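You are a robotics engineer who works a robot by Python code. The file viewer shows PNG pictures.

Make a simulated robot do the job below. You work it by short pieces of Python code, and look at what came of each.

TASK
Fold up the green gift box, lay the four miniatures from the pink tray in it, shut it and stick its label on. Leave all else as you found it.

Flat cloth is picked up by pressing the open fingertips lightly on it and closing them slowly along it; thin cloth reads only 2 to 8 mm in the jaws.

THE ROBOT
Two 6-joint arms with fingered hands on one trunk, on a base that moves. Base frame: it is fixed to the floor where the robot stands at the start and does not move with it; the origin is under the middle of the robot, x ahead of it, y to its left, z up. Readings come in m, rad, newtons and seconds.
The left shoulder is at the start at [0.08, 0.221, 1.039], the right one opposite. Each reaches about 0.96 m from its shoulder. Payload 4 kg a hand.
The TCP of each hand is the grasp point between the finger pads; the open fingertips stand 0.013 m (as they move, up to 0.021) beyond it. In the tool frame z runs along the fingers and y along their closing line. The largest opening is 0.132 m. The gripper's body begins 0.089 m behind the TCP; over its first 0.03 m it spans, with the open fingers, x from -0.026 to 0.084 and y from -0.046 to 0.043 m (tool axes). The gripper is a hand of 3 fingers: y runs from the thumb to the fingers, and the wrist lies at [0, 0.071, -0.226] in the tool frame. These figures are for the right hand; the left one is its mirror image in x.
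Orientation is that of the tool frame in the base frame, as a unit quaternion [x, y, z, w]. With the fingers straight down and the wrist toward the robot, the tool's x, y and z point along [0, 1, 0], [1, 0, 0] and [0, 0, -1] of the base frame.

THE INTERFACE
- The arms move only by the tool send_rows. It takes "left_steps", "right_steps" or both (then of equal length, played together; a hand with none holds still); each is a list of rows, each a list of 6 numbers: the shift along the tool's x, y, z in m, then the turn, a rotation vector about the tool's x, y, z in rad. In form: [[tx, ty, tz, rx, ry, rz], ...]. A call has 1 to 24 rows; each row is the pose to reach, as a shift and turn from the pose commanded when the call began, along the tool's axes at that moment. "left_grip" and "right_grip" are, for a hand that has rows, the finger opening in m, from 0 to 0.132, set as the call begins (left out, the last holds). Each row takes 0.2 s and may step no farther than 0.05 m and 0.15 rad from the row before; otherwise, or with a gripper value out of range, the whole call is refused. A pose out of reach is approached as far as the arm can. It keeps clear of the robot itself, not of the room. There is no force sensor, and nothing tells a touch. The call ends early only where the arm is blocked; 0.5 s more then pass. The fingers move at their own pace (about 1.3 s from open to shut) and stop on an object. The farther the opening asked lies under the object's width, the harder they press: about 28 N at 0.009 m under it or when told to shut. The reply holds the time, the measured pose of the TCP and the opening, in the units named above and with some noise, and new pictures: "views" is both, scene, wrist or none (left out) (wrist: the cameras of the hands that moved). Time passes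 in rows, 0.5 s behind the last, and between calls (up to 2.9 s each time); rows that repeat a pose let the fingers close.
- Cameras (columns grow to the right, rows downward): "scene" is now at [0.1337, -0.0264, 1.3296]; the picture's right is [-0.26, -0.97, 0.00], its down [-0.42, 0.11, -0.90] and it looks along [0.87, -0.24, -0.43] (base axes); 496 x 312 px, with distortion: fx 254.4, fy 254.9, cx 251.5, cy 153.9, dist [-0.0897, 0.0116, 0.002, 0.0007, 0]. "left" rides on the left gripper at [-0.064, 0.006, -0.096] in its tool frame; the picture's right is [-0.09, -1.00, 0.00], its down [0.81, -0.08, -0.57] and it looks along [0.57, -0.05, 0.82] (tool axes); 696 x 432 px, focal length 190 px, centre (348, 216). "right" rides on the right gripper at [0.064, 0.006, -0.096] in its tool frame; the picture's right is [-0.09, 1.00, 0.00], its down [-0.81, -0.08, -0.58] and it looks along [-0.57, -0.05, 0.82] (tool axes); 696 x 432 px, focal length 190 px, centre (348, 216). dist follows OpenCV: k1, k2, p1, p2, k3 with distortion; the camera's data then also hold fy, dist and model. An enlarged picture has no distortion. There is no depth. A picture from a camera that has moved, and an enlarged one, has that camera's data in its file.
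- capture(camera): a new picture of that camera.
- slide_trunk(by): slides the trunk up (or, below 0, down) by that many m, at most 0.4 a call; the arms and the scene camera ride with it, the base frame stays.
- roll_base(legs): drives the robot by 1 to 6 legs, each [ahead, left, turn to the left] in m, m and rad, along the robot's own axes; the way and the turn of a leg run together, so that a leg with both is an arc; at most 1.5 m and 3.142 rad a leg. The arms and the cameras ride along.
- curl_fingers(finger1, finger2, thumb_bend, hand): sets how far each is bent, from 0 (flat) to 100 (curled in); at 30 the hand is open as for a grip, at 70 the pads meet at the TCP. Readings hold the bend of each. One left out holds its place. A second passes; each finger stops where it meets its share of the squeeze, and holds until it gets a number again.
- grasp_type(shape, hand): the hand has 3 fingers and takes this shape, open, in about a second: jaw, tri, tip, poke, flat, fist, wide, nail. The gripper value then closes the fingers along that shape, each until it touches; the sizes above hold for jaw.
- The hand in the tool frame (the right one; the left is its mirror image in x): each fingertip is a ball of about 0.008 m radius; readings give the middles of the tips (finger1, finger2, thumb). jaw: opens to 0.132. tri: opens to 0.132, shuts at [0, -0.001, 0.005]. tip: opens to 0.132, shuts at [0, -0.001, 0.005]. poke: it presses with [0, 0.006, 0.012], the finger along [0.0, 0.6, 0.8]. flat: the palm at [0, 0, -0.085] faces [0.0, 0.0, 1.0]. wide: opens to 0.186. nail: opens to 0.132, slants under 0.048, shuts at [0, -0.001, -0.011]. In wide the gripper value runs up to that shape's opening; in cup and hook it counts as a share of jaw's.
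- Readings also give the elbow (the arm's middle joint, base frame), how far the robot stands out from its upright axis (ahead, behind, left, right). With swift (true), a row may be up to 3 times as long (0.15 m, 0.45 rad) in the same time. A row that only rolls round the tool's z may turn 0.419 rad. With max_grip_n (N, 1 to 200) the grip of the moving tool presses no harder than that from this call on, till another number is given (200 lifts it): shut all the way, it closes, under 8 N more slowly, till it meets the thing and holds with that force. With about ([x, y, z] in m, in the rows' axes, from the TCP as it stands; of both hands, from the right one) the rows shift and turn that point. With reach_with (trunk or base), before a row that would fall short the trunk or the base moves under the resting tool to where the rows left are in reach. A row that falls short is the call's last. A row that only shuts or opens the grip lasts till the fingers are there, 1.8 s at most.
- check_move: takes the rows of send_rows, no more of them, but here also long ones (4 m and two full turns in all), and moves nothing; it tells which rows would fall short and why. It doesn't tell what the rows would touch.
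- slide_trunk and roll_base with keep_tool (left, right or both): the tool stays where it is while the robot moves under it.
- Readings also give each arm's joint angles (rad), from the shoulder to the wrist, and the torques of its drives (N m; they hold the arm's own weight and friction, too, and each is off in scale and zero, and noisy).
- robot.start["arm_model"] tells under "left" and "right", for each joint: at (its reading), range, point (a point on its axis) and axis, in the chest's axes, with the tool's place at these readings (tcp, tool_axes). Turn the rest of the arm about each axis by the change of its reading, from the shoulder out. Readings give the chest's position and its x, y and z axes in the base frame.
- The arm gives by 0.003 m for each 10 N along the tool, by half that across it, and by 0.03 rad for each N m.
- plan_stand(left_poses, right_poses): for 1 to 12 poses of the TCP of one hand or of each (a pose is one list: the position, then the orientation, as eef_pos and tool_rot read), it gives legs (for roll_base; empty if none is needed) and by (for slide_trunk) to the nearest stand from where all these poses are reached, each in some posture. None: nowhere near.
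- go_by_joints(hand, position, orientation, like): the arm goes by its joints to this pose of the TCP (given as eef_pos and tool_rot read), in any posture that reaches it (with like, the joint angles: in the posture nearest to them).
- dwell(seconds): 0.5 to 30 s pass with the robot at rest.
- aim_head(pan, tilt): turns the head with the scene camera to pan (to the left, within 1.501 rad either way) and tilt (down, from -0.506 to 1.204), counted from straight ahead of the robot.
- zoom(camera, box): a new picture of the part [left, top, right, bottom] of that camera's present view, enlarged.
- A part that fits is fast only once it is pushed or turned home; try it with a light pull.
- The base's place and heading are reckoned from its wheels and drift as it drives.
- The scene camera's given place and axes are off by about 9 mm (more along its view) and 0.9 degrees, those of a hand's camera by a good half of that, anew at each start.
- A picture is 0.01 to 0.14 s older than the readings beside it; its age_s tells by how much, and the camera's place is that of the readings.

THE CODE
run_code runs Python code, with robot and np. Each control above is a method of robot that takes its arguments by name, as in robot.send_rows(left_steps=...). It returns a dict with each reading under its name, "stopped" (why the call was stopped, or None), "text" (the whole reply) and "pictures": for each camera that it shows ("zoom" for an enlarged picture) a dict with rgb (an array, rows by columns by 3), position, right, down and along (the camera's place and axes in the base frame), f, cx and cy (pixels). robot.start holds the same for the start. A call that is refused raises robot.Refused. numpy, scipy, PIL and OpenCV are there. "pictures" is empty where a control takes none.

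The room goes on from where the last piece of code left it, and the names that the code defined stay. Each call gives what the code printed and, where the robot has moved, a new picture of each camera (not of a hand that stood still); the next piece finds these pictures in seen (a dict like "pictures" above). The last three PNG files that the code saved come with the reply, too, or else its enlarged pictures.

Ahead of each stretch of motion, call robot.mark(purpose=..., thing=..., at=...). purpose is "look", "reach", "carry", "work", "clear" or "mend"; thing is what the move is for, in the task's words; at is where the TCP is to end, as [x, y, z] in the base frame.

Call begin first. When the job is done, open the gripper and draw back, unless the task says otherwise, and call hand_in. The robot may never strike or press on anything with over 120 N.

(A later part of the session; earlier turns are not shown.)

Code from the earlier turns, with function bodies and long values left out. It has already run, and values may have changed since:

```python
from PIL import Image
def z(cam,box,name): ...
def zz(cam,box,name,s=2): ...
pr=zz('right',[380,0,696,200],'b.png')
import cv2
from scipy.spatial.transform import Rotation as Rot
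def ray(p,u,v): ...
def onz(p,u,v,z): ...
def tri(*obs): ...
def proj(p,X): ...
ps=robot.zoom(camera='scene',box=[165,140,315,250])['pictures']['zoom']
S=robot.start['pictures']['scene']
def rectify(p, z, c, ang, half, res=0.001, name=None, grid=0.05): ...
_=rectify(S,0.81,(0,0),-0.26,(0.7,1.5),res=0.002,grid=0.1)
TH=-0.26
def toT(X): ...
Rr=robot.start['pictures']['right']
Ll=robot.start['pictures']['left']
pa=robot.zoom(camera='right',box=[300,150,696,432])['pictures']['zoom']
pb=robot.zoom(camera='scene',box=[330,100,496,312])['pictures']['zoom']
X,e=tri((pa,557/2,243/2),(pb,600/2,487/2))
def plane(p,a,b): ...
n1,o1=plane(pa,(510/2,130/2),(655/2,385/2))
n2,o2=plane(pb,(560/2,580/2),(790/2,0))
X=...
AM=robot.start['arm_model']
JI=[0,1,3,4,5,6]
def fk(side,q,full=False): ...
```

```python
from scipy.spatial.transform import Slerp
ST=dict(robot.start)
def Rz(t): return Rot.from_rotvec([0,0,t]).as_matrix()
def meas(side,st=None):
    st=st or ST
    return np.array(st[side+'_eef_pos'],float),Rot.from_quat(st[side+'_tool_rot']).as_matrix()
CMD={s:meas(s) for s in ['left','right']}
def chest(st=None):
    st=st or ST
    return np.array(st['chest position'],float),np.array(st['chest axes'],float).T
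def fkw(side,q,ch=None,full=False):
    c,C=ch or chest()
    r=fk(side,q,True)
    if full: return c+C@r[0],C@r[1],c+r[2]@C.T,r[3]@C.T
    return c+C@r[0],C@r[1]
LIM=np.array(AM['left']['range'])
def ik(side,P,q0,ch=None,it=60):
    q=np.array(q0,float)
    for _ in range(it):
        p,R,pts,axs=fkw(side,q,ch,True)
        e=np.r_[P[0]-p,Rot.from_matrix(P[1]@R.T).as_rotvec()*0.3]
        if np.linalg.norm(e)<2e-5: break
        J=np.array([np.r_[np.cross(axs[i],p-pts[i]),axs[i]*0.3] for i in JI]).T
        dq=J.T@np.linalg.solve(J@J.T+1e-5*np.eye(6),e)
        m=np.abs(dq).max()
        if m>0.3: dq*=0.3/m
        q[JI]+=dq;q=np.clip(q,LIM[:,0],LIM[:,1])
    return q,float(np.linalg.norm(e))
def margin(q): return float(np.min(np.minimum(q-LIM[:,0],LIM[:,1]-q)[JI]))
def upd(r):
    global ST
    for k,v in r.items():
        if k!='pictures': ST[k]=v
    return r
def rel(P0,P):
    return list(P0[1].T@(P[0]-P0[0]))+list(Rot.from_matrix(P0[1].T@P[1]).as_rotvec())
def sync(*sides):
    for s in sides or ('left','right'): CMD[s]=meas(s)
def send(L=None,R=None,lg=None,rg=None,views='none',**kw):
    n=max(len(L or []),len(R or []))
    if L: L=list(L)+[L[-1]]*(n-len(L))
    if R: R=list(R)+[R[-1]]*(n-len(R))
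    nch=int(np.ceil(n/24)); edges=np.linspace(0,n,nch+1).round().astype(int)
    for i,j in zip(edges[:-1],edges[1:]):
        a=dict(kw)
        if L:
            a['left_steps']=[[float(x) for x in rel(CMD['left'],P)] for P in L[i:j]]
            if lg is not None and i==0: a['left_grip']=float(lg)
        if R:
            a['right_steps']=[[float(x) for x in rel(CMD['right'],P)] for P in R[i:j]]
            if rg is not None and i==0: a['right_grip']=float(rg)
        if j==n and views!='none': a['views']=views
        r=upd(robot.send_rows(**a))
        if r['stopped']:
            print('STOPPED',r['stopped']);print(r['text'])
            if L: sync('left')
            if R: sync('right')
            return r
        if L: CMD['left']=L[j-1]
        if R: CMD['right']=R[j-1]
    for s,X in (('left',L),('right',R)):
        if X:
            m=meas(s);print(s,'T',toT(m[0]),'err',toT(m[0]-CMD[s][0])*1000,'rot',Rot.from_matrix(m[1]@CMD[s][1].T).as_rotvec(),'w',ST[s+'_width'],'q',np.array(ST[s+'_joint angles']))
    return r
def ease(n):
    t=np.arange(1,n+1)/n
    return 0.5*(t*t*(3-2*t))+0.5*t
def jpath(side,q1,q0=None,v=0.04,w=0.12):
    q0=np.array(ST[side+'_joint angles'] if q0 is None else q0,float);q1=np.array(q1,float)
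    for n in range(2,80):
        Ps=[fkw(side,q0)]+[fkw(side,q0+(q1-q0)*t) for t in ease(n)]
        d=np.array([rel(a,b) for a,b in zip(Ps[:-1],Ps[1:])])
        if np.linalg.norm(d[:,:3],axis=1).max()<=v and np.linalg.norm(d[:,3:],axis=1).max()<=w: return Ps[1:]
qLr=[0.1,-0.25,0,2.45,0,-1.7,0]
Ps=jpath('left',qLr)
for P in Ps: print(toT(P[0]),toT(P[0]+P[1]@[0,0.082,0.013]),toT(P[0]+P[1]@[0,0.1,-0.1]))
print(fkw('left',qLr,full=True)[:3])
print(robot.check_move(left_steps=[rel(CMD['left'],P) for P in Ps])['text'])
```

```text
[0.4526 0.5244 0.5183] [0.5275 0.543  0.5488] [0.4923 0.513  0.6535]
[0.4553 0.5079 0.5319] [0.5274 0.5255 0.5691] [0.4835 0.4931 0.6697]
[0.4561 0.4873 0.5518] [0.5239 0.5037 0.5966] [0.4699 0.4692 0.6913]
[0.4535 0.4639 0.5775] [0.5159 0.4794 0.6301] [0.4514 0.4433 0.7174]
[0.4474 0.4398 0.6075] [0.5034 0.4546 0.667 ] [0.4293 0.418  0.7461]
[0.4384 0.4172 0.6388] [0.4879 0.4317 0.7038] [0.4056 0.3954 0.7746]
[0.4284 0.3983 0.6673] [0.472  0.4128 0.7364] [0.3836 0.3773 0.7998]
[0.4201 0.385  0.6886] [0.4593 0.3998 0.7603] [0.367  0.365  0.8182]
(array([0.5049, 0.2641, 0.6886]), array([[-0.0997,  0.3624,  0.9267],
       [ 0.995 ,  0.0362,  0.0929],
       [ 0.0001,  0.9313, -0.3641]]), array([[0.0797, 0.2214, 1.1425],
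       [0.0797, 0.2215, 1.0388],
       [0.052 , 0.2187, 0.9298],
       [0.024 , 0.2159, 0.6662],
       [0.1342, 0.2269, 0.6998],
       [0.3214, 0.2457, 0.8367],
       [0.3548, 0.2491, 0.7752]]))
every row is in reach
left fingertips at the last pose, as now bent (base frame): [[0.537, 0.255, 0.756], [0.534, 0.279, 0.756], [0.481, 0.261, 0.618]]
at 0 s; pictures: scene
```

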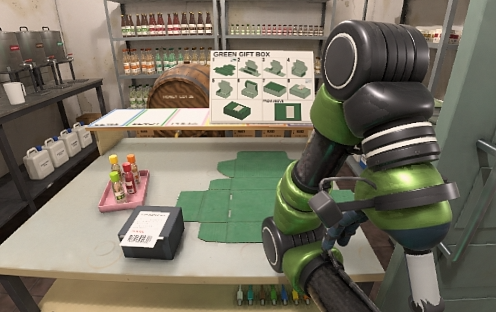

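```python
qLr=[0.3,-0.15,0,2.45,0,-1.85,0]
Ps=jpath('left',qLr)
print([toT(P[0]+P[1]@[0,0.082,0.013]) for P in Ps])
robot.mark(purpose='reach',thing='green gift box',at=[float(x) for x in Ps[-1][0]+[0,0,0.32]])
send(L=Ps)
r=upd(robot.slide_trunk(by=0.32));print(r['text']);sync()
```

```text
[array([0.5236, 0.5525, 0.5521]), array([0.5183, 0.5484, 0.5765]), array([0.5092, 0.5419, 0.6078]), array([0.4961, 0.5331, 0.6441]), array([0.4795, 0.5224, 0.6825]), array([0.4612, 0.5108, 0.7196]), array([0.4438, 0.4999, 0.7514]), array([0.4303, 0.4916, 0.7743])]
left T [0.3907 0.4672 0.7047] err [-1.0486 -0.3114 -0.1744] rot [0.0005 0.003  0.0016] w 0.1319 q [ 0.302 -0.154  0.     2.456 -0.002 -1.852  0.   ]
time: 6.6
left_eef_pos: [0.4985, 0.3508, 1.0239]
left_tool_rot: [0.499, 0.676, 0.437, 0.321]
left_width: 0.1319
left_shape: jaw
left_bend: [30.0, 30.0, 30.0]
left_fingertips: [[-0.0121, 0.0735, 0.0045], [0.0124, 0.0738, 0.0052], [0.0007, -0.0752, 0.0038]]
left_joint angles: [0.302, -0.159, 0.0, 2.454, -0.002, -1.847, -0.002]
left_joint torques: [0.07, 5.7, 0.23, 7.16, 0.1, 0.58, -0.09]
left_elbow: [0.0574, 0.2148, 0.9831]
right_eef_pos: [0.2723, -0.2048, 1.3967]
right_tool_rot: [0.708, 0.707, 0.0, -0.001]
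right_width: 0.1319
right_shape: jaw
right_bend: [30.0, 30.0, 30.0]
right_fingertips: [[0.0116, 0.0738, 0.0048], [-0.0117, 0.0738, 0.0046], [-0.0004, -0.0753, 0.0041]]
right_joint angles: [-0.065, 1.306, 0.0, 2.274, -0.045, 2.007, 0.03]
right_joint torques: [0.28, 14.66, 0.47, -2.92, -0.03, -0.77, 0.0]
right_elbow: [0.4511, -0.1961, 1.2987]
trunk travel left (down, up): [-0.612, 0.228]
robot x, y, heading: [-0.0025, -0.0002, 0.002]
stands out: [0.548, 0.29, 0.382, 0.297]
chest position: [0.0034, 0.0004, 1.3595]
chest axes: [[1.0, 0.0, -0.0022], [0.0, 1.0, -0.0001], [0.0022, 0.0001, 1.0]]
head pan, tilt: [-0.264, 0.443]
at 7 s; pictures: scene, right, left
```

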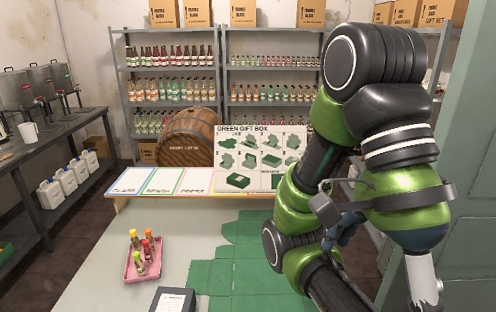

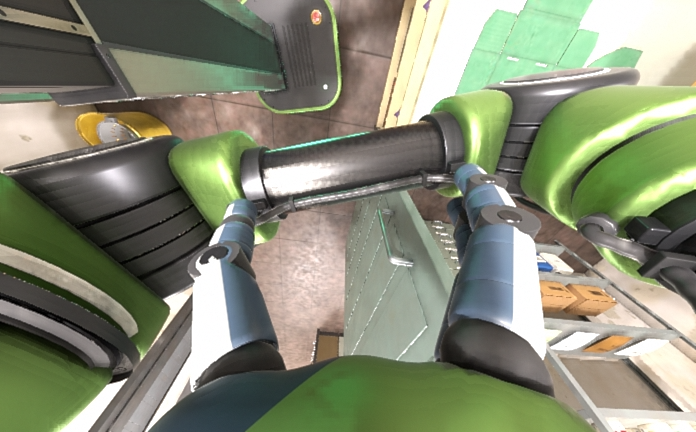

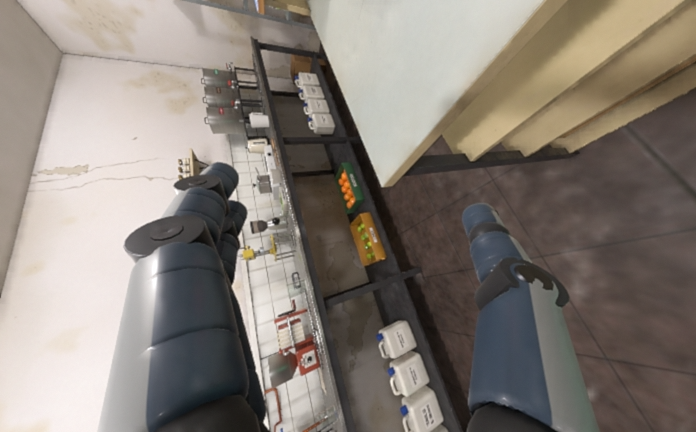

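```python
ps2=zz('scene',[180,200,300,312],'a.png')
pr2=zz('right',[420,0,660,110],'b.png')
pr3=zz('right',[330,170,500,330],'c.png')
```

```text
at 7 s; pictures: a.png, b.png, c.png
```

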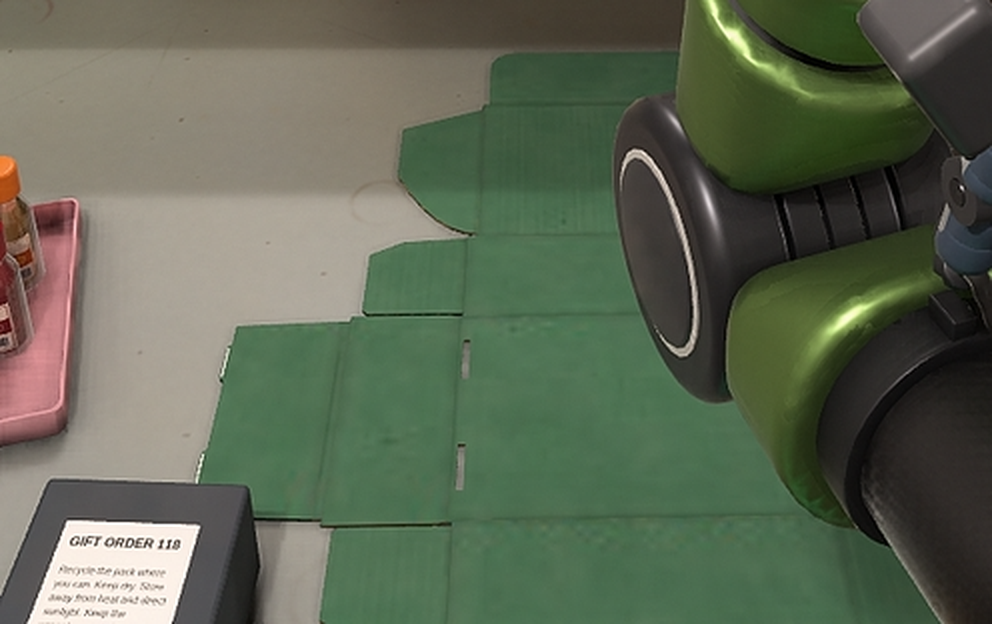

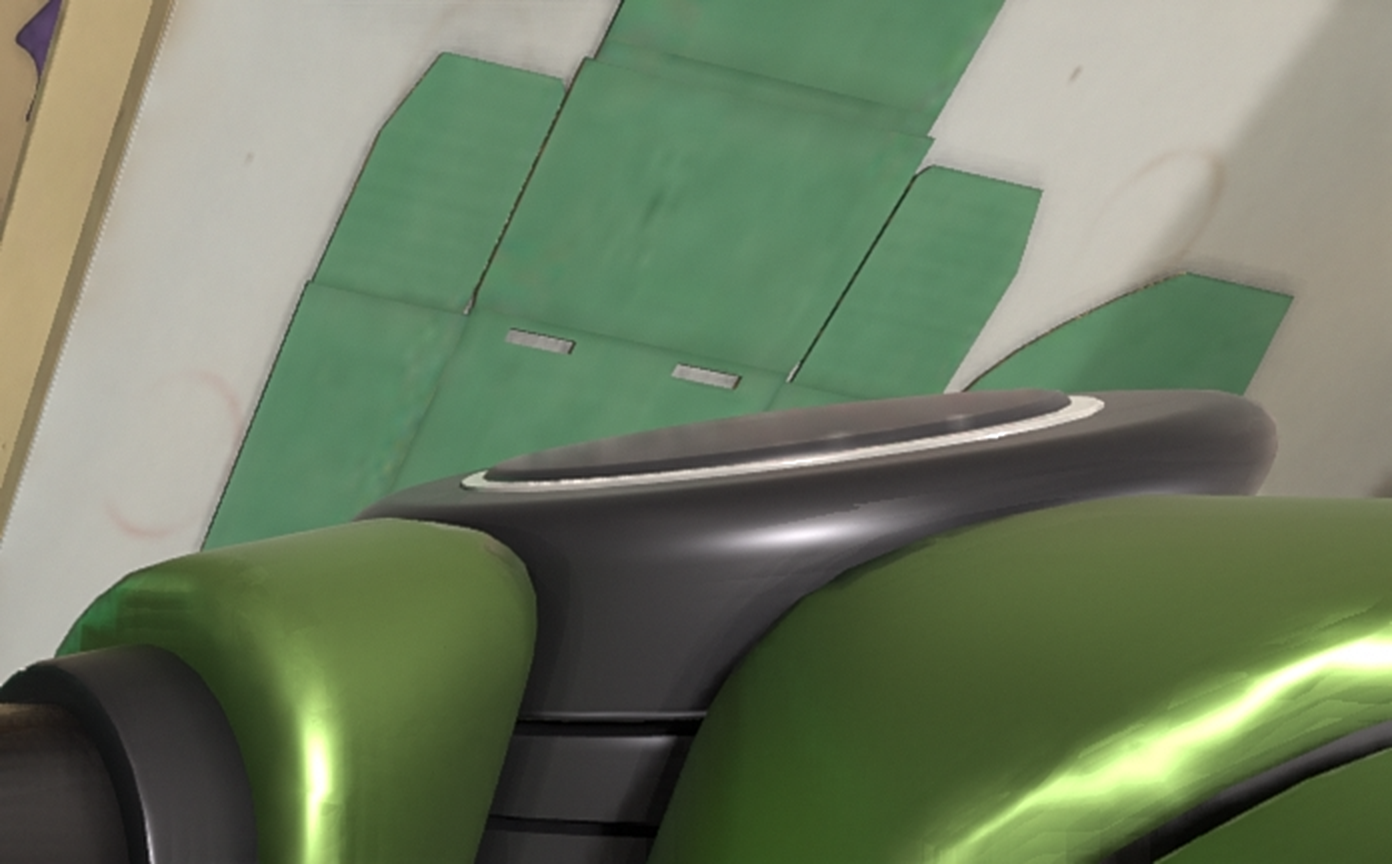

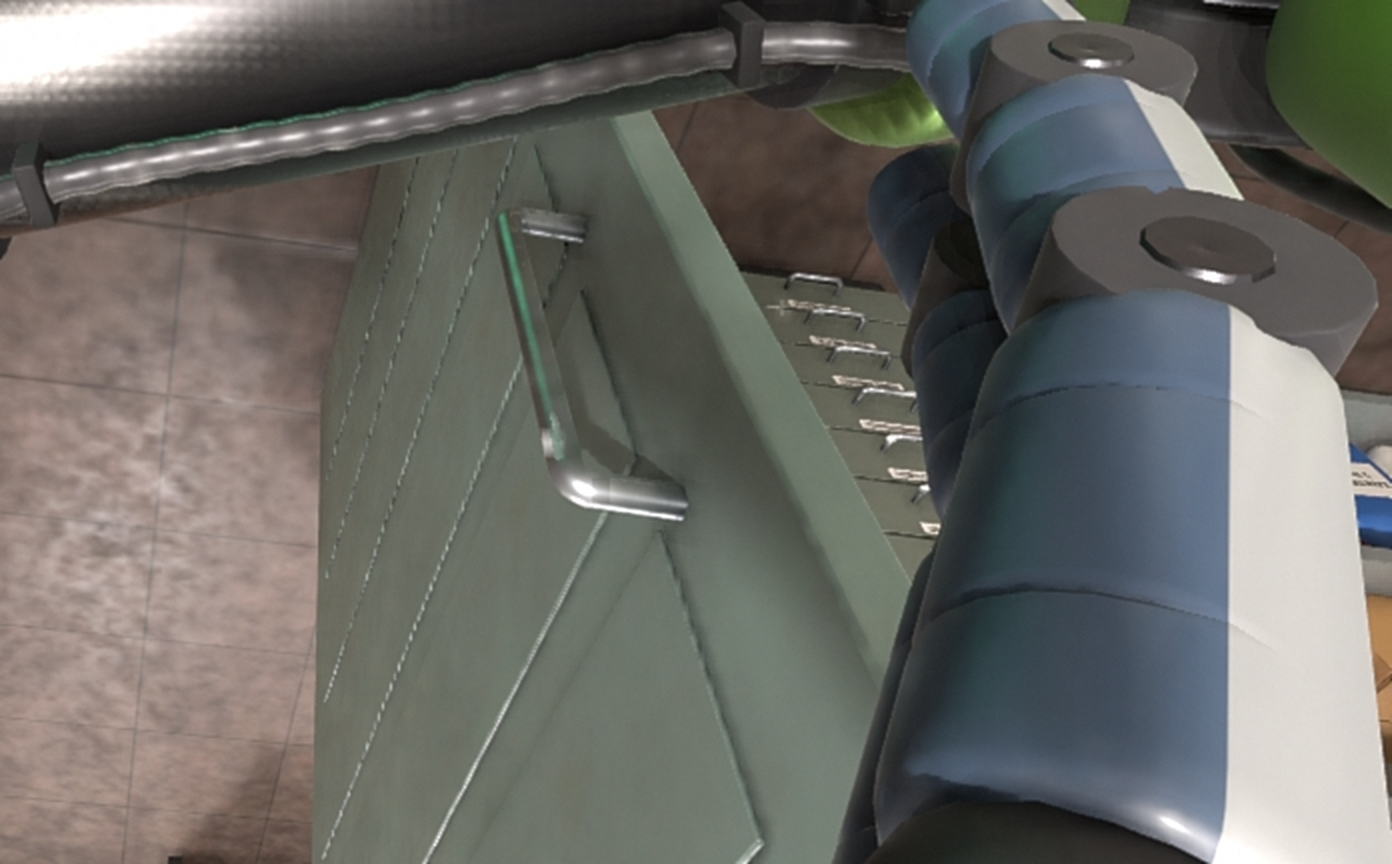

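```python
for n,a,b in [('inner wall far corner',(83,143),(236,326)),('slot1 near',(221,214),(460,489)),('wing',(188,62),(402,129)),('ear',(162,139),(363,314)),('tuck root',(237,53),(486,105))]:
    X,e=tri((ps,*a),(ps2,b[0]/2,b[1]/2));print(n,toT(X),e)
for n,a,b in [('corner',(1285,82),(467,315)),('fw',(1048,27),(307,282)),('slot',(1328,127),(505,342))]:
    X,e=tri((pr,a[0]/2,a[1]/2),(pr2,b[0]/2,b[1]/2));print(n,toT(X),e)
X,e=tri((pa,555/2,428/2),(pr3,585/2,228/2));print('handle base',toT(X),e)
X,e=tri((pb,878/2,125/2),(pr3,686/2,503/2));print('handle top base',toT(X),e)
# door edges from pr3 at a=0.54
for uv in [(612,120),(880,660),(652,113),(910,578)]:
    o,d=ray(pr3,uv[0]/2,uv[1]/2);o,d=toT(o),toT(d)
    print(uv,[o+d*(aa-o[0])/d[0] for aa in (0.535,0.58)])
```

```text
inner wall far corner [0.8368 0.2399 0.8589] [0.00017893349862441575, 0.00017893349862443467]
slot1 near [0.7087 0.0687 0.8586] [0.0011236139536076922, 0.001123613953607678]
wing [1.0484 0.1411 0.8567] [0.0006990739213037226, 0.0006990739213037298]
ear [0.8509 0.1496 0.855 ] [0.0006579125840297483, 0.0006579125840297849]
tuck root [1.0821 0.0709 0.8544] [0.0002559625409645128, 0.0002559625409645808]
corner [0.689  0.0635 0.8451] [0.0020009924736071336, 0.0020009924736071353]
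fw [0.6116 0.0615 0.8453] [0.0017734335910711578, 0.001773433591071198]
slot [0.7122 0.0579 0.8449] [0.002071599763470057, 0.0020715997634700154]
handle base [ 0.5404 -0.4208  0.9159] [0.0007215085387857959, 0.0007215085387857909]
handle top base [ 0.5391 -0.4167  1.16  ] [0.0008141471147720409, 0.0008141471147718142]
(612, 120) [array([ 0.535 , -0.3431,  0.9066]), array([ 0.58  , -0.3979,  0.7909])]
(880, 660) [array([ 0.535 , -0.3362,  1.2966]), array([ 0.58  , -0.3897,  1.2576])]
(652, 113) [array([ 0.535 , -0.3086,  0.9619]), array([ 0.58  , -0.3566,  0.8571])]
(910, 578) [array([ 0.535 , -0.3063,  1.2865]), array([ 0.58  , -0.3538,  1.2455])]
at 7 s; pictures: none, as the robot has not moved
```

```python
zz('left',[150,140,290,270],'a.png')
zz('left',[430,180,590,320],'b.png')
print(ST['text'][:10])
import inspect
print([m for m in dir(robot) if not m.startswith('_')])
```

```text
time: 6.6

['Refused', 'start']
at 7 s; pictures: a.png, b.png
```

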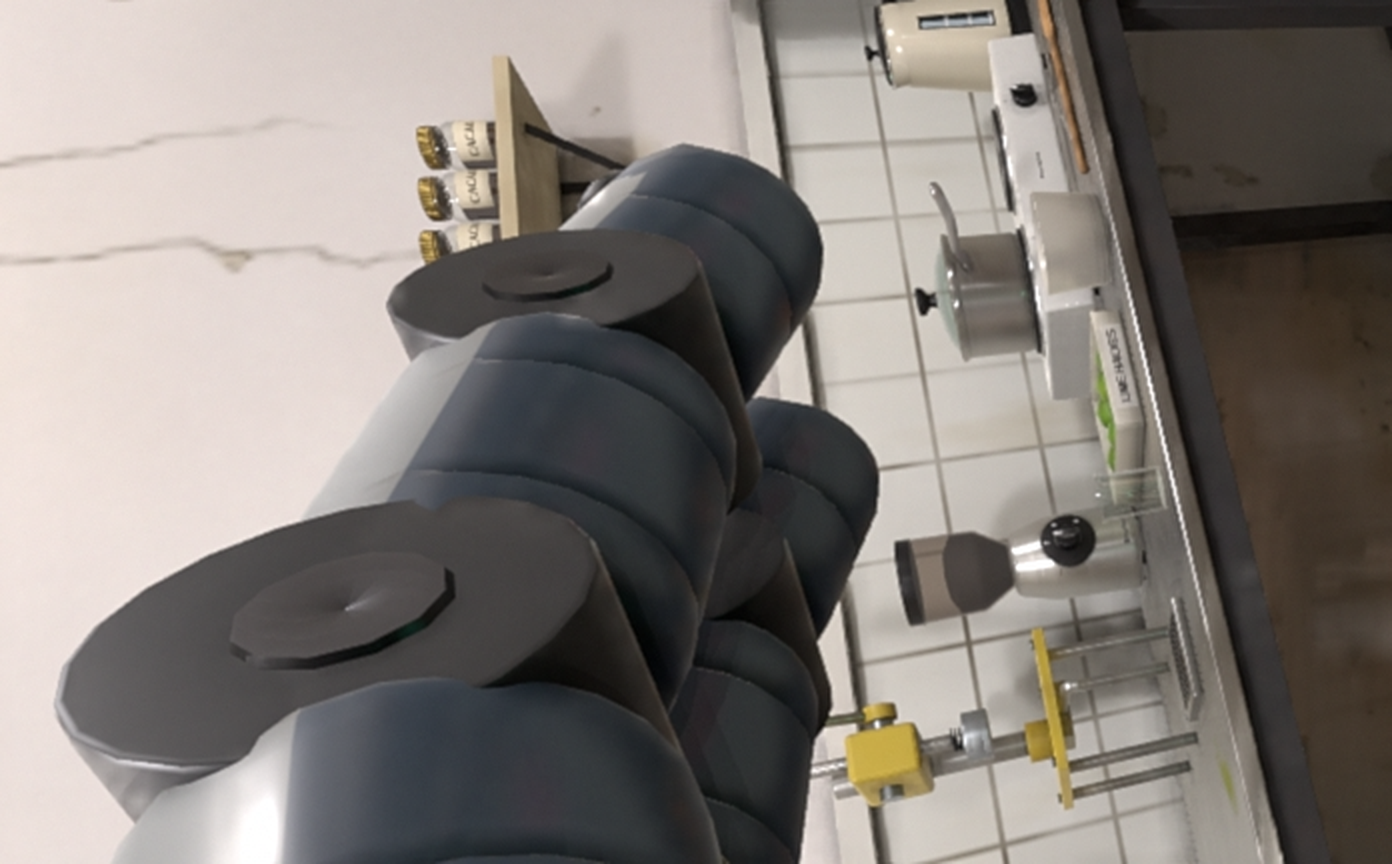

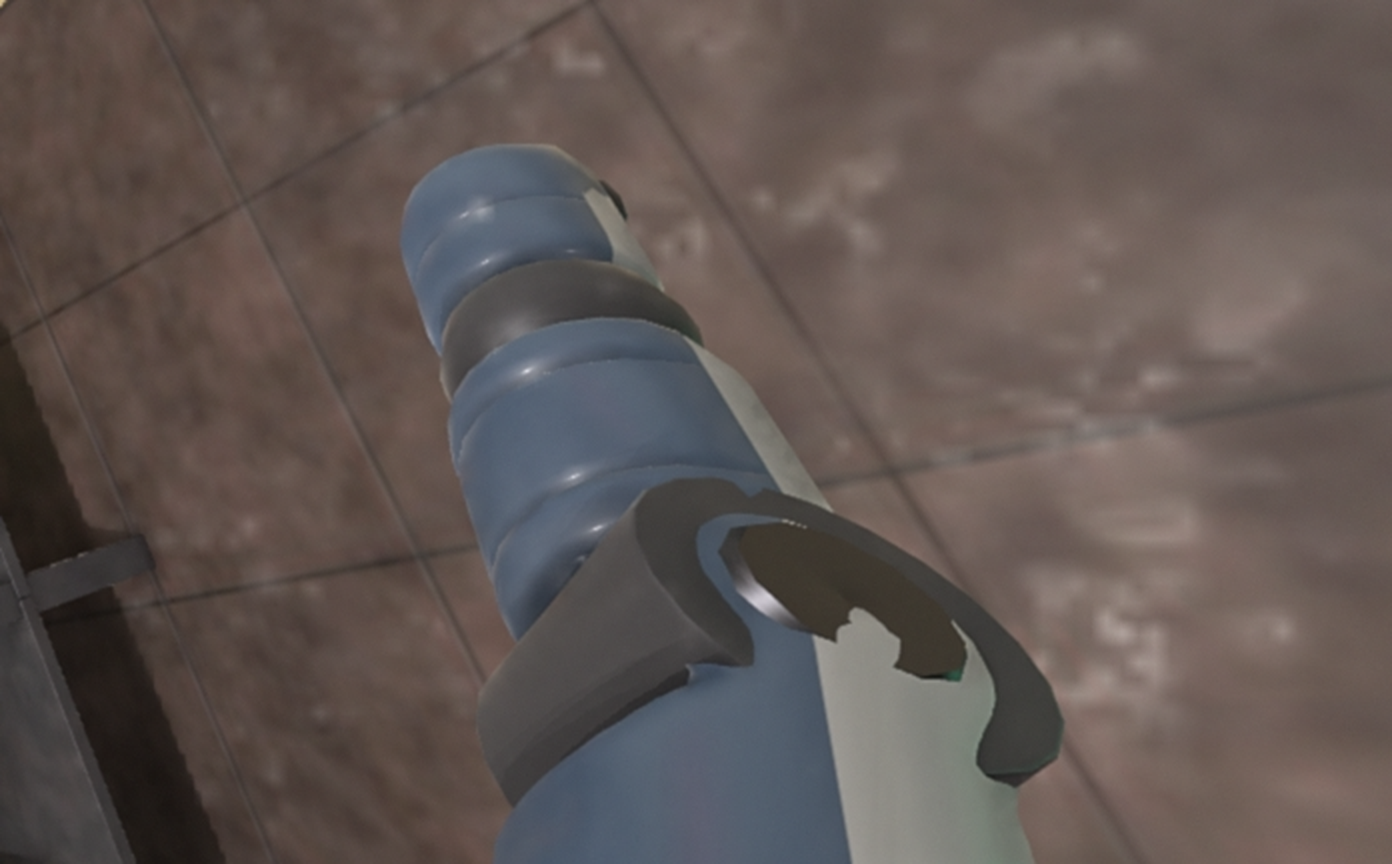

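```python
def toW(X): return Rz(TH)@np.array(X,float)
def ori(zd,yd):
    z=np.array(zd,float);z/=np.linalg.norm(z);y=np.array(yd,float);y=y-z*(y@z);y/=np.linalg.norm(y)
    return Rz(TH)@np.c_[np.cross(y,z),y,z]
def PT(p,zd,yd): return (toW(p),ori(zd,yd))
CH=(toW([0.17,0.02,1.36]),Rz(TH))
def show(side,P,q0=None,ch=None,name=''):
    best=None
    seeds=[q0] if q0 is not None else [[0,0.3,0,1.5,q5,-1.2,q7] for q5 in (-1,0,1) for q7 in (-2,0,2)]
    for s in seeds:
        q,e=ik(side,P,s,ch)
        sc=(e>1e-3,q[5]>0,-margin(q))
        if best is None or sc<best[0]: best=(sc,q,e)
    _,q,e=best
    p,R,pts,ax=fkw(side,q,ch,True)
    print(name,side,'q',q.round(2),'err %.4f marg %.2f'%(e,margin(q)),'elbow',toT(pts[3]).round(3),'wrist',toT(pts[5]).round(3))
    return q
show('right',PT([0.77,-0.07,0.865],[0,0,-1],[0,-1,0]),ch=CH)
show('right',PT([0.77,-0.07,0.865],[0,0,-1],[0,1,0]),ch=CH)
show('right',PT([0.77,-0.07,0.865],[0,0,-1],[-1,0,0]),ch=CH)
show('left',PT([0.61,-0.03,0.87],[1,0,-1],[1,0,1]),ch=CH)
show('left',PT([0.61,-0.03,0.87],[0,0,-1],[1,0,0]),ch=CH)
show('left',PT([0.89,0.15,0.87],[0,-1,-1],[0,-1,1]),ch=CH)
show('left',PT([0.77,0.24,0.87],[0,-1,-1],[0,-1,1]),ch=CH)
show('left',PT([0.77,0.24,0.87],[0,-1,-1],[0,1,-1]),ch=CH)
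show('right',PT([0.77,-0.32,0.87],[0,1,-1],[0,1,1]),ch=CH)
show('right',PT([0.77,-0.32,0.87],[0,0,-1],[0,1,0]),ch=CH)
show('right',PT([0.75,-0.32,0.85],[1,0,-0.3],[0,0,1]),ch=CH)
for q in ([0,-0.55,0,2.45,0,-1.1,0.8],[0,-0.55,0,2.45,0,-1.1,-0.8]):
    p,R,pts,ax=fkw('right',q,CH,True);print(toT(p),Rz(-TH)@R,[toT(x) for x in pts[[3,5]]])
```

```text
right q [-0.12  0.42  0.    1.43  0.7  -1.71  1.84] err 0.0000 marg 0.30 elbow [ 0.433 -0.18   1.033] wrist [ 0.77  -0.141  1.091]
 right q [-0.37  0.51  0.    1.27 -0.71 -1.97 -1.43] err 0.0000 marg 0.03 elbow [ 0.451 -0.123  1.053] wrist [0.77  0.001 1.091]
 right q [-0.28  0.27  0.    1.65 -0.19 -1.25 -2.86] err 0.0000 marg 0.14 elbow [ 0.378 -0.163  1.009] wrist [ 0.699 -0.07   1.091]
 left q [-0.82  0.    0.    1.95 -0.06 -1.9   0.8 ] err 0.0000 marg 0.11 elbow [0.275 0.212 0.986] wrist [ 0.5  -0.03  1.08]
 left q [-0.53  0.39  0.    1.55  0.57 -2.01  0.89] err 0.1810 marg 0.00 elbow [0.402 0.15  1.029] wrist [ 0.688 -0.019  1.118]
 left q [ 0.03  0.84  0.    0.67  0.09 -1.51 -1.61] err 0.0000 marg 0.49 elbow [0.551 0.249 1.138] wrist [0.89 0.26 1.08]
 left q [ 0.21  0.43  0.    1.37  0.09 -1.82 -1.76] err 0.0000 marg 0.18 elbow [0.436 0.28  1.037] wrist [0.77 0.35 1.08]
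 left q [ 0.38  0.55  0.    0.89  1.43 -1.94  1.4 ] err 0.0000 marg 0.07 elbow [0.46  0.325 1.061] wrist [0.77 0.45 0.98]
 right q [ 0.41  0.54  0.    1.19  0.08 -1.77 -1.97] err 0.0000 marg 0.23 elbow [ 0.455 -0.292  1.059] wrist [ 0.77 -0.43  1.08]
 right q [ 0.09  0.41  0.    1.45 -0.71 -1.74 -1.83] err 0.0000 marg 0.27 elbow [ 0.433 -0.218  1.033] wrist [ 0.77  -0.249  1.096]
 right q [ 0.37 -0.14  0.    1.82  0.22 -1.14 -0.41] err 0.0000 marg 0.75 elbow [ 0.233 -0.195  0.984] wrist [ 0.554 -0.32   0.983]
[ 0.6211 -0.2663  0.9898] [[ 0.4984 -0.0915  0.8621]
 [ 0.6965 -0.5498 -0.461 ]
 [ 0.5162  0.8303 -0.2103]] [array([ 0.0844, -0.2011,  1.0203]), array([ 0.4201, -0.2012,  1.0959])]
[ 0.6211 -0.136   0.9898] [[-0.4984 -0.0915  0.8621]
 [ 0.6969  0.5492  0.4612]
 [-0.5157  0.8307 -0.2099]] [array([ 0.0844, -0.2011,  1.0203]), array([ 0.4201, -0.2012,  1.0959])]
at 7 s; pictures: none, as the robot has not moved
```

```python
qRr=[-0.05,-0.4,0,2.45,0,-1.15,0.8]
q0=np.array(ST['right_joint angles'])
for t in np.linspace(0,1,7):
    p,R,pts,ax=fkw('right',q0+(np.array(qRr)-q0)*t,full=True);print(p,pts[3],pts[5])
P=fkw('right',qRr)
robot.mark(purpose='reach',thing='green gift box',at=[float(x) for x in P[0]])
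try:
    r=upd(robot.go_by_joints(hand='right',position=[float(x) for x in P[0]],orientation=[float(x) for x in Rot.from_matrix(P[1]).as_quat()],like=qRr));print(r['text']);sync()
except robot.Refused as e: print('refused',e)
```

```text
[ 0.2705 -0.2041  1.3983] [ 0.4516 -0.1967  1.2984] [ 0.3408 -0.2041  1.6241]
[ 0.1859 -0.2202  1.4298] [ 0.4196 -0.1996  1.1965] [ 0.3944 -0.2013  1.5397]
[ 0.1992 -0.2327  1.5174] [ 0.3604 -0.204   1.1077] [ 0.4224 -0.2004  1.4462]
[ 0.3202 -0.2401  1.56  ] [ 0.2786 -0.2093  1.0392] [ 0.4239 -0.2012  1.3511]
[ 0.4784 -0.2452  1.4806] [ 0.1809 -0.2152  0.9964] [ 0.4    -0.2033  1.2615]
[ 0.5655 -0.2525  1.2791] [ 0.0752 -0.221   0.9828] [ 0.354  -0.2065  1.1839]
[ 0.5037 -0.2649  1.0376] [-0.0302 -0.2262  0.9994] [ 0.2903 -0.2104  1.1236]
refused it found no way there; nothing moved
at 7 s; pictures: scene
```

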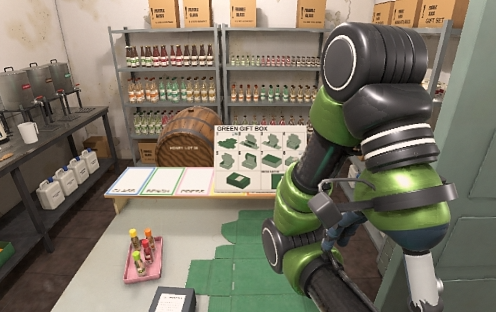

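```python
from scipy.interpolate import CubicSpline, PchipInterpolator
def resample(Ps,v=0.04,w=0.12,ramp=2,nmin=1):
    # Ps dense list of poses; returns rows with eased speed
    d=np.array([rel(a,b) for a,b in zip(Ps[:-1],Ps[1:])])
    c=np.maximum(np.linalg.norm(d[:,:3],axis=1)/v,np.linalg.norm(d[:,3:],axis=1)/w)+1e-9
    s=np.r_[0,np.cumsum(c)]
    for n in range(nmin,400):
        sp=np.array([min(1,(i+1)/(ramp+1),(n-i)/(ramp+1)) for i in range(n)])
        if sp.sum()>=s[-1]: break
    ss=np.cumsum(sp)/sp.sum()*s[-1]
    pos=np.array([P[0] for P in Ps]);sl=Slerp(s,Rot.from_matrix([P[1] for P in Ps]))
    return [(np.array([np.interp(x,s,pos[:,k]) for k in range(3)]),sl(min(x,s[-1])).as_matrix()) for x in ss]
q0=np.array(ST['right_joint angles'])
Q=np.array([q0,[-0.06,0.68,0,1.9,-0.02,1.15,0.02],[-0.05,0.12,0,2.1,0.0,0.0,0.02],[-0.05,-0.4,0,2.45,0,-1.15,0.8]])
sp=PchipInterpolator([0,1,2,3],Q)
Qs=sp(np.linspace(0,3,200))
Qs[:,6]=0.02+0.78*np.clip((np.linspace(0,3,200)-2.2)/0.8,0,1)**1.5
Pd=[fkw('right',q) for q in Qs]
rows=resample(Pd,0.047,0.145,1)
print(len(rows));print([P[0].round(2) for P in rows[::3]])
print(robot.check_move(right_steps=[rel(CMD['right'],P) for P in rows[:19]])['text'])
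```

```text
36
[array([ 0.27, -0.2 ,  1.4 ]), array([ 0.26, -0.2 ,  1.42]), array([ 0.27, -0.2 ,  1.45]), array([ 0.3 , -0.2 ,  1.47]), array([ 0.35, -0.2 ,  1.49]), array([ 0.41, -0.2 ,  1.49]), array([ 0.48, -0.2 ,  1.48]), array([ 0.54, -0.2 ,  1.43]), array([ 0.59, -0.2 ,  1.35]), array([ 0.6 , -0.2 ,  1.25]), array([ 0.58, -0.23,  1.16]), array([ 0.54, -0.25,  1.07])]
every row is in reach
right fingertips at the last pose, as now bent (base frame): [[0.408, -0.192, 1.446], [0.41, -0.216, 1.446], [0.538, -0.194, 1.519]]
at 7 s; pictures: scene
```

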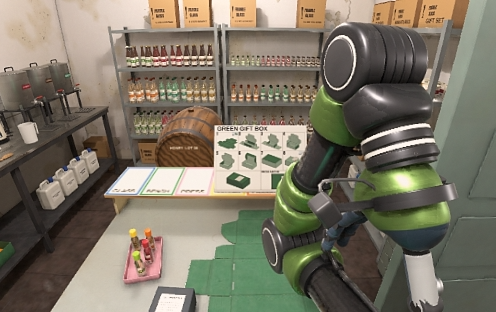

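```python
robot.mark(purpose='reach',thing='green gift box',at=[float(x) for x in rows[-1][0]])
r=send(R=rows);print(r['text'])
```

```text
right T [ 0.5552 -0.1283  1.0426] err [ 0.3959 -1.7813  4.9876] rot [ 0.0012 -0.0024  0.0016] w 0.1319 q [-0.042 -0.401  0.     2.466  0.007 -1.162  0.792]
time: 15.9
left_eef_pos: [0.4986, 0.3502, 1.0239]
left_tool_rot: [0.499, 0.676, 0.437, 0.321]
left_width: 0.1319
left_shape: jaw
left_bend: [30.0, 30.0, 30.0]
left_fingertips: [[-0.0121, 0.0735, 0.0045], [0.0124, 0.0738, 0.0052], [0.0007, -0.0752, 0.0038]]
left_joint angles: [0.3, -0.154, 0.0, 2.452, -0.002, -1.85, 0.0]
left_joint torques: [-0.06, 5.22, 0.11, 6.87, 0.09, 0.67, -0.09]
left_elbow: [0.0619, 0.2177, 0.9831]
right_eef_pos: [0.5036, -0.2667, 1.0426]
right_tool_rot: [0.723, 0.198, 0.507, 0.426]
right_width: 0.1319
right_shape: jaw
right_bend: [30.0, 30.0, 30.0]
right_fingertips: [[0.0116, 0.0738, 0.0048], [-0.0117, 0.0738, 0.0046], [-0.0004, -0.0753, 0.0041]]
right_joint angles: [-0.042, -0.401, 0.0, 2.466, 0.007, -1.162, 0.792]
right_joint torques: [0.2, 1.97, -0.2, 8.19, -0.2, 1.37, -0.16]
right_elbow: [-0.0327, -0.2233, 1.0007]
right joints allow a turn about the tool's z of: [1.222, -4.189]
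trunk travel left (down, up): [-0.612, 0.228]
robot x, y, heading: [-0.0025, -0.0002, 0.002]
stands out: [0.547, 0.29, 0.382, 0.332]
chest position: [0.001, -0.0002, 1.3589]
chest axes: [[1.0, 0.0, -0.0009], [0.0, 1.0, -0.0001], [0.0009, 0.0001, 1.0]]
head pan, tilt: [-0.264, 0.443]
at 16 s; pictures: scene, right
```

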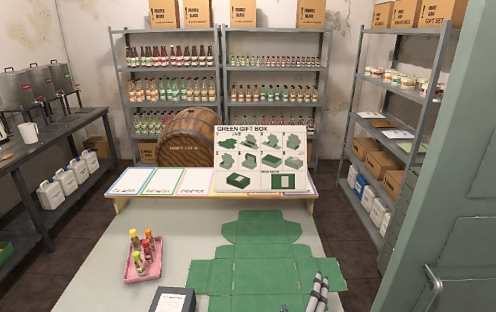

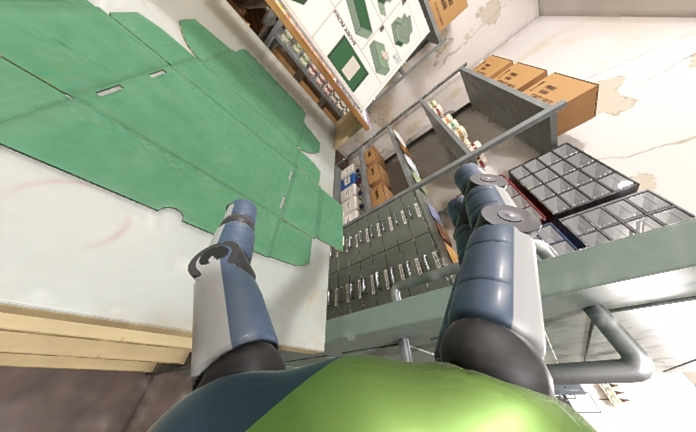

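```python
S3=seen['scene'];R3=seen['right']
robot.mark(purpose='reach',thing='green gift box',at=[float(x) for x in toW([0.67,-0.2,1.04])])
r=upd(robot.roll_base(legs=[[0.179,0.038,-0.262]]));print(r['stopped'])
r=upd(robot.aim_head(pan=-0.1,tilt=0.98));print(r['text']);sync()
```

```text
None
time: 19.3
left_eef_pos: [0.7545, 0.2217, 1.0242]
left_tool_rot: [0.583, 0.605, 0.391, 0.375]
left_width: 0.1319
left_shape: jaw
left_bend: [30.0, 30.0, 30.0]
left_fingertips: [[-0.0121, 0.0735, 0.0045], [0.0124, 0.0738, 0.0052], [0.0007, -0.0752, 0.0038]]
left_joint angles: [0.3, -0.154, 0.0, 2.452, -0.002, -1.85, 0.0]
left_joint torques: [-0.01, 5.09, 0.19, 6.84, 0.1, 0.69, -0.07]
left_elbow: [0.2961, 0.205, 0.9841]
right_eef_pos: [0.5986, -0.3751, 1.0419]
right_tool_rot: [0.743, 0.101, 0.446, 0.489]
right_width: 0.1319
right_shape: jaw
right_bend: [30.0, 30.0, 30.0]
right_fingertips: [[0.0116, 0.0738, 0.0048], [-0.0117, 0.0738, 0.0046], [-0.0004, -0.0753, 0.0041]]
right_joint angles: [-0.045, -0.4, 0.0, 2.464, 0.003, -1.162, 0.796]
right_joint torques: [0.66, 1.21, -0.12, 8.33, -0.07, 1.2, -0.12]
right_elbow: [0.0925, -0.2009, 0.9986]
trunk travel left (down, up): [-0.612, 0.228]
robot x, y, heading: [0.1814, 0.0112, -0.263]
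stands out: [0.547, 0.29, 0.382, 0.331]
chest position: [0.1832, 0.0133, 1.3597]
chest axes: [[0.9656, -0.2599, -0.001], [0.2599, 0.9656, -0.0001], [0.001, -0.0001, 1.0]]
head pan, tilt: [-0.101, 0.977]
at 19 s; pictures: scene, right, left
```

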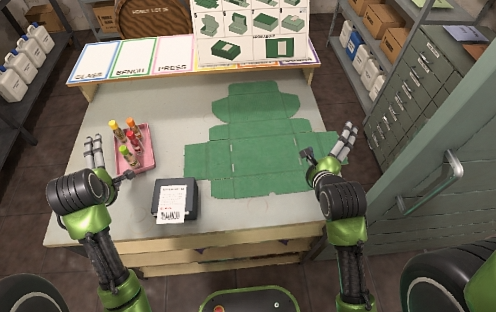

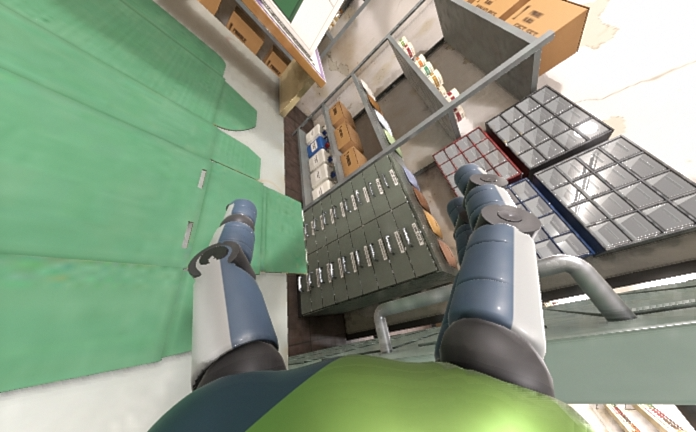

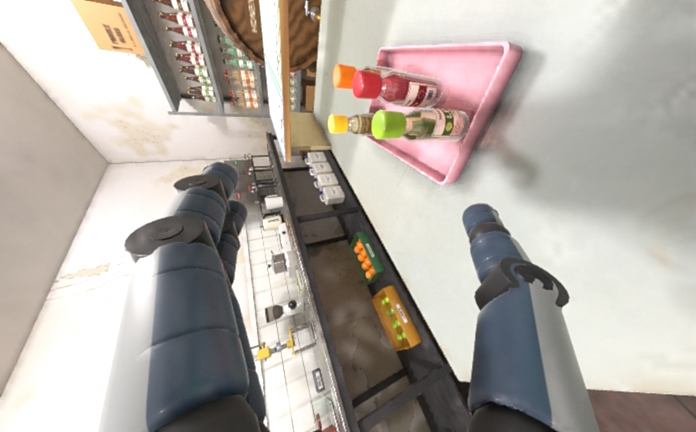

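```python
S4=seen['scene'];R4=seen['right'];L4=seen['left']
pA=zz('scene',[170,70,365,205],'a.png')
_=rectify(pA,0.853,toW([0.88,-0.04,0])[:2],TH,(0.32,0.32),res=0.0005,name='b.png',grid=0.05)
_=rectify(R4,0.853,toW([0.88,-0.04,0])[:2],TH,(0.32,0.32),res=0.0005,name='c.png',grid=0.05)
```

```text
at 19 s; pictures: a.png, b.png, c.png
```

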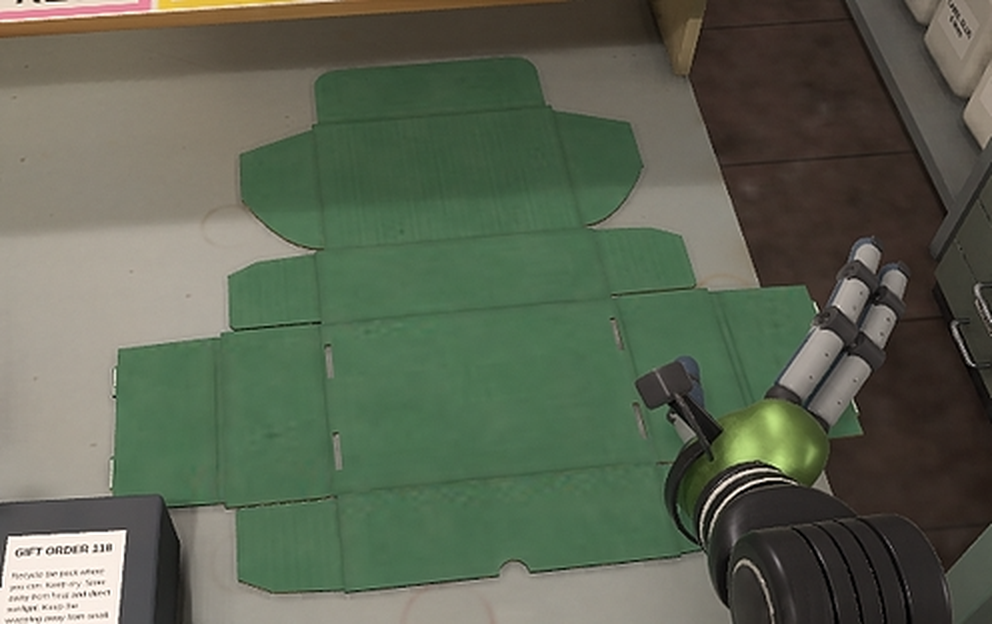

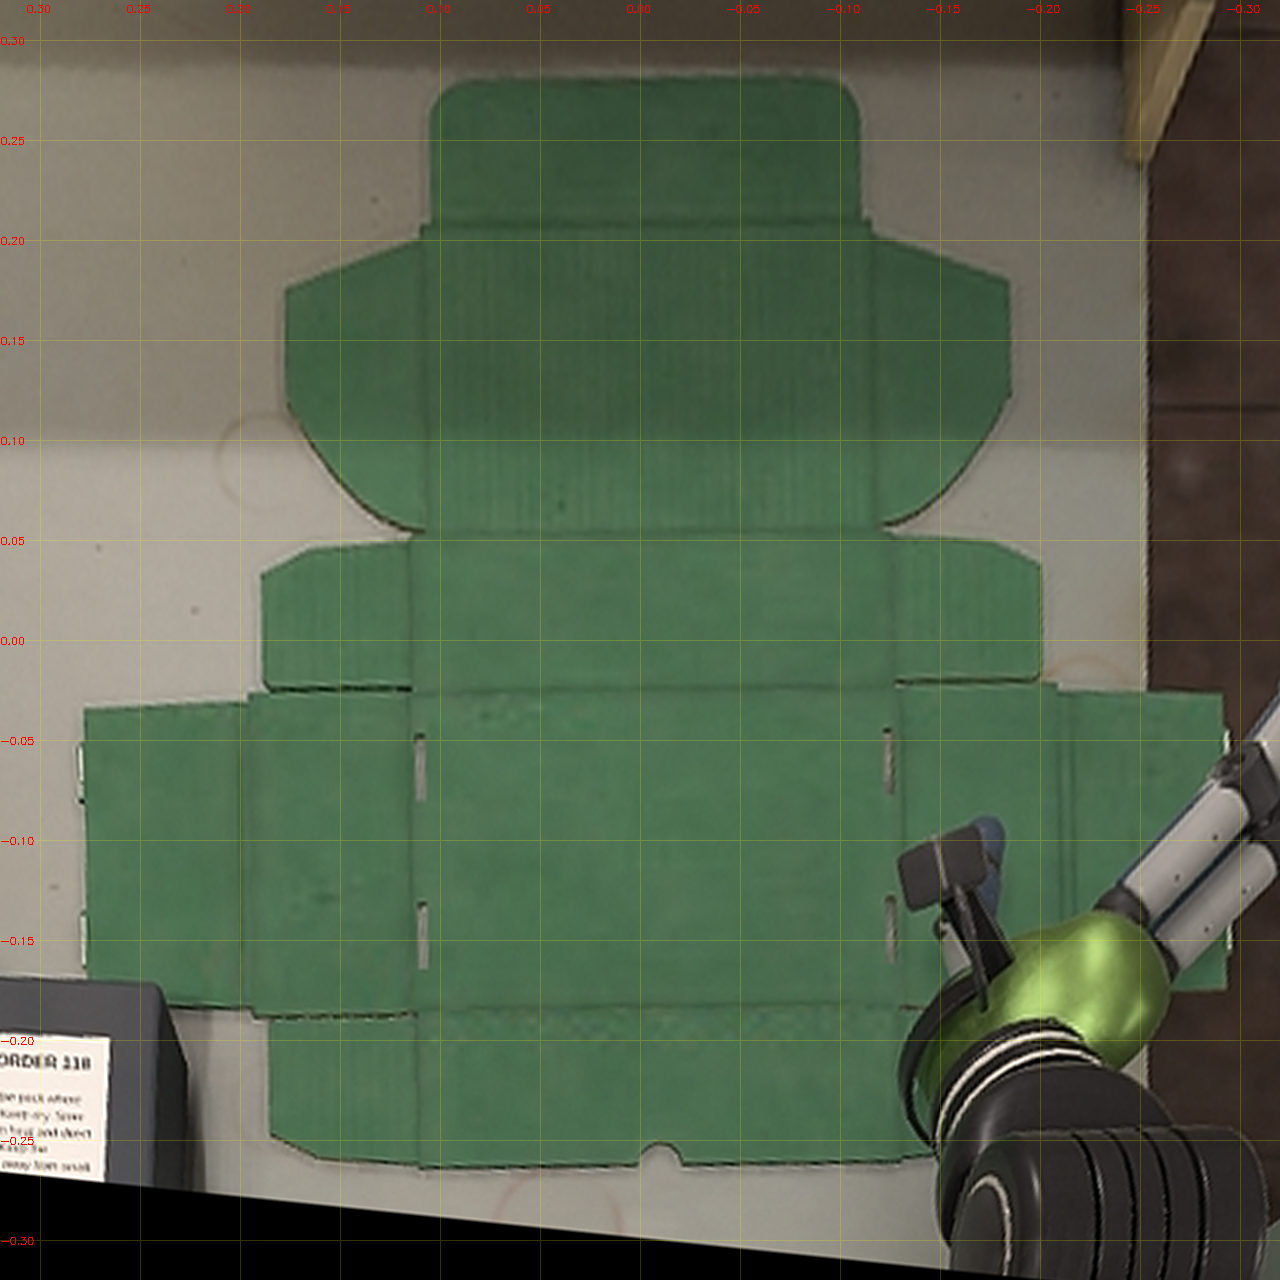

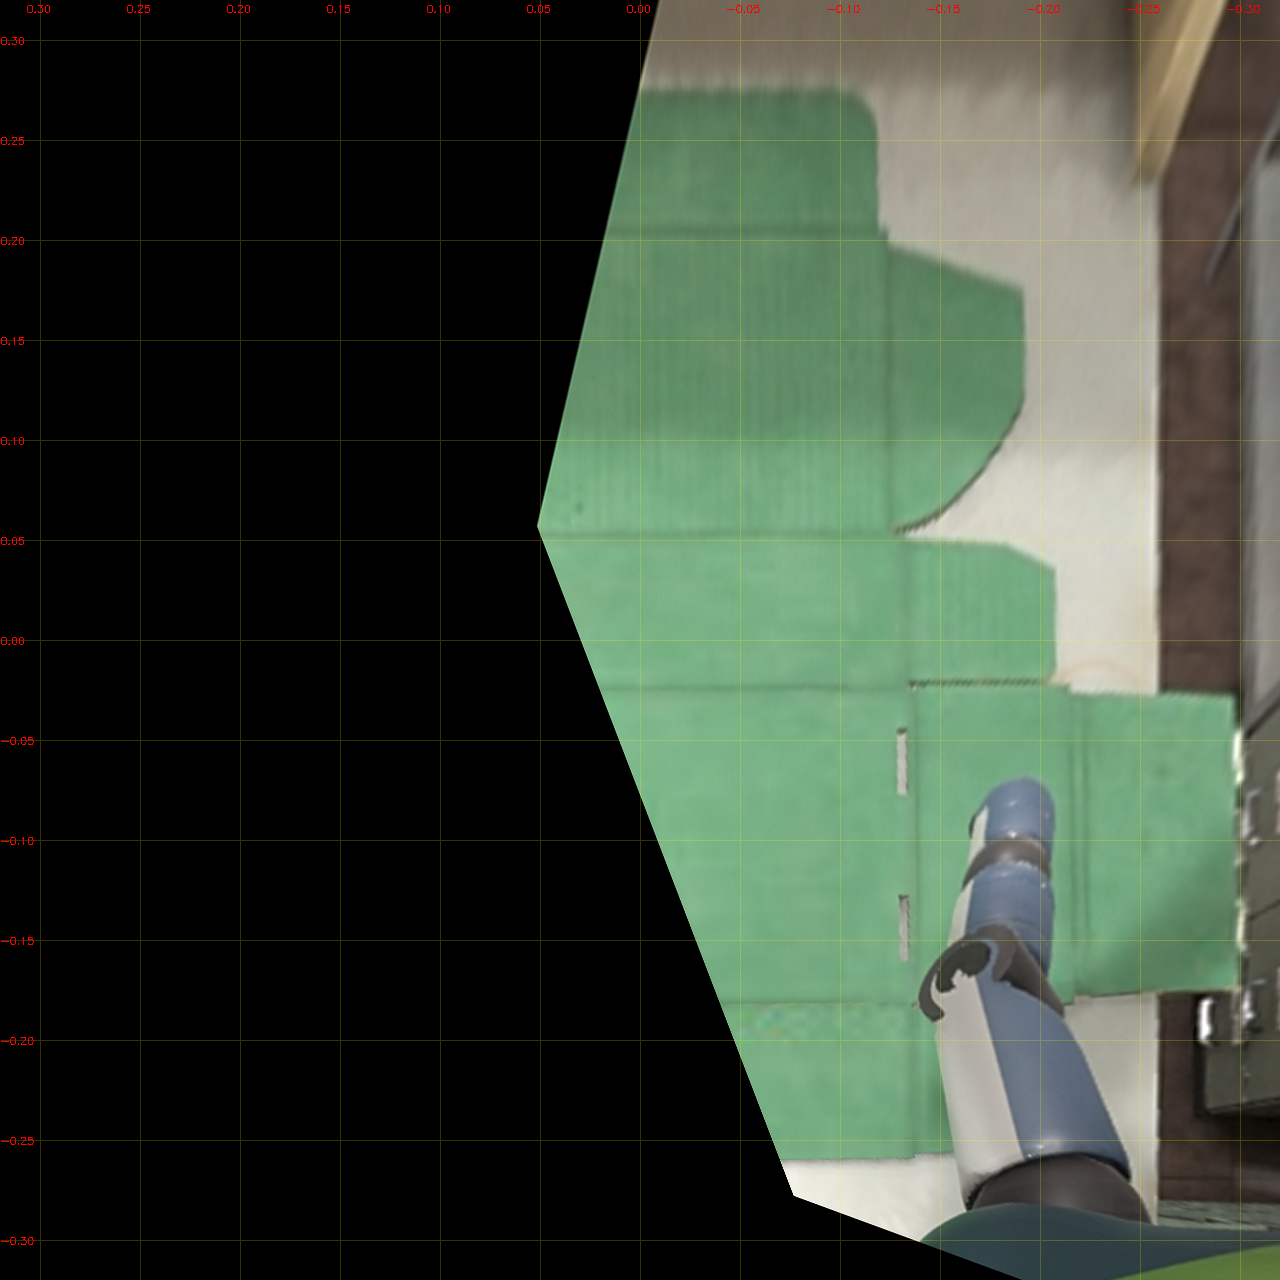

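```python
def tips(side,st=None):
    st=st or ST;p,R=meas(side,st);return p+np.array(st[side+'_fingertips'])@R.T
def zo(cam,box,name,pts=None,s=2,lines=None,rad=0.008):
    p=robot.zoom(camera=cam,box=[int(x) for x in box])['pictures']['zoom'];p=cal(p,cam)
    im=cv2.resize(np.ascontiguousarray(p['rgb']),None,fx=s,fy=s,interpolation=cv2.INTER_CUBIC)
    if pts is not None:
        for X in pts:
            u=proj(p,X)[0]*s+(s-1)/2;d=(X-p['position'])@p['along']
            if d>0.01: cv2.circle(im,(int(round(u[0])),int(round(u[1]))),max(2,int(rad*p['f']*s/d)),(255,0,0),1,cv2.LINE_AA)
    for ln in lines or []:
        u=proj(p,np.array(ln))*s+(s-1)/2
        cv2.polylines(im,[np.round(u*4).astype(np.int32)],False,(255,255,0),1,cv2.LINE_AA,2)
    Image.fromarray(im).save(name);return p
def cal(p,cam): return p
c1=zo('scene',[300,115,370,170],'a.png',tips('right'))
c2=zo('scene',[70,120,140,180],'b.png',tips('left'))
c3=zo('scene',[50,20,330,110],'c.png')
```

```text
at 19 s; pictures: a.png, b.png, c.png
```

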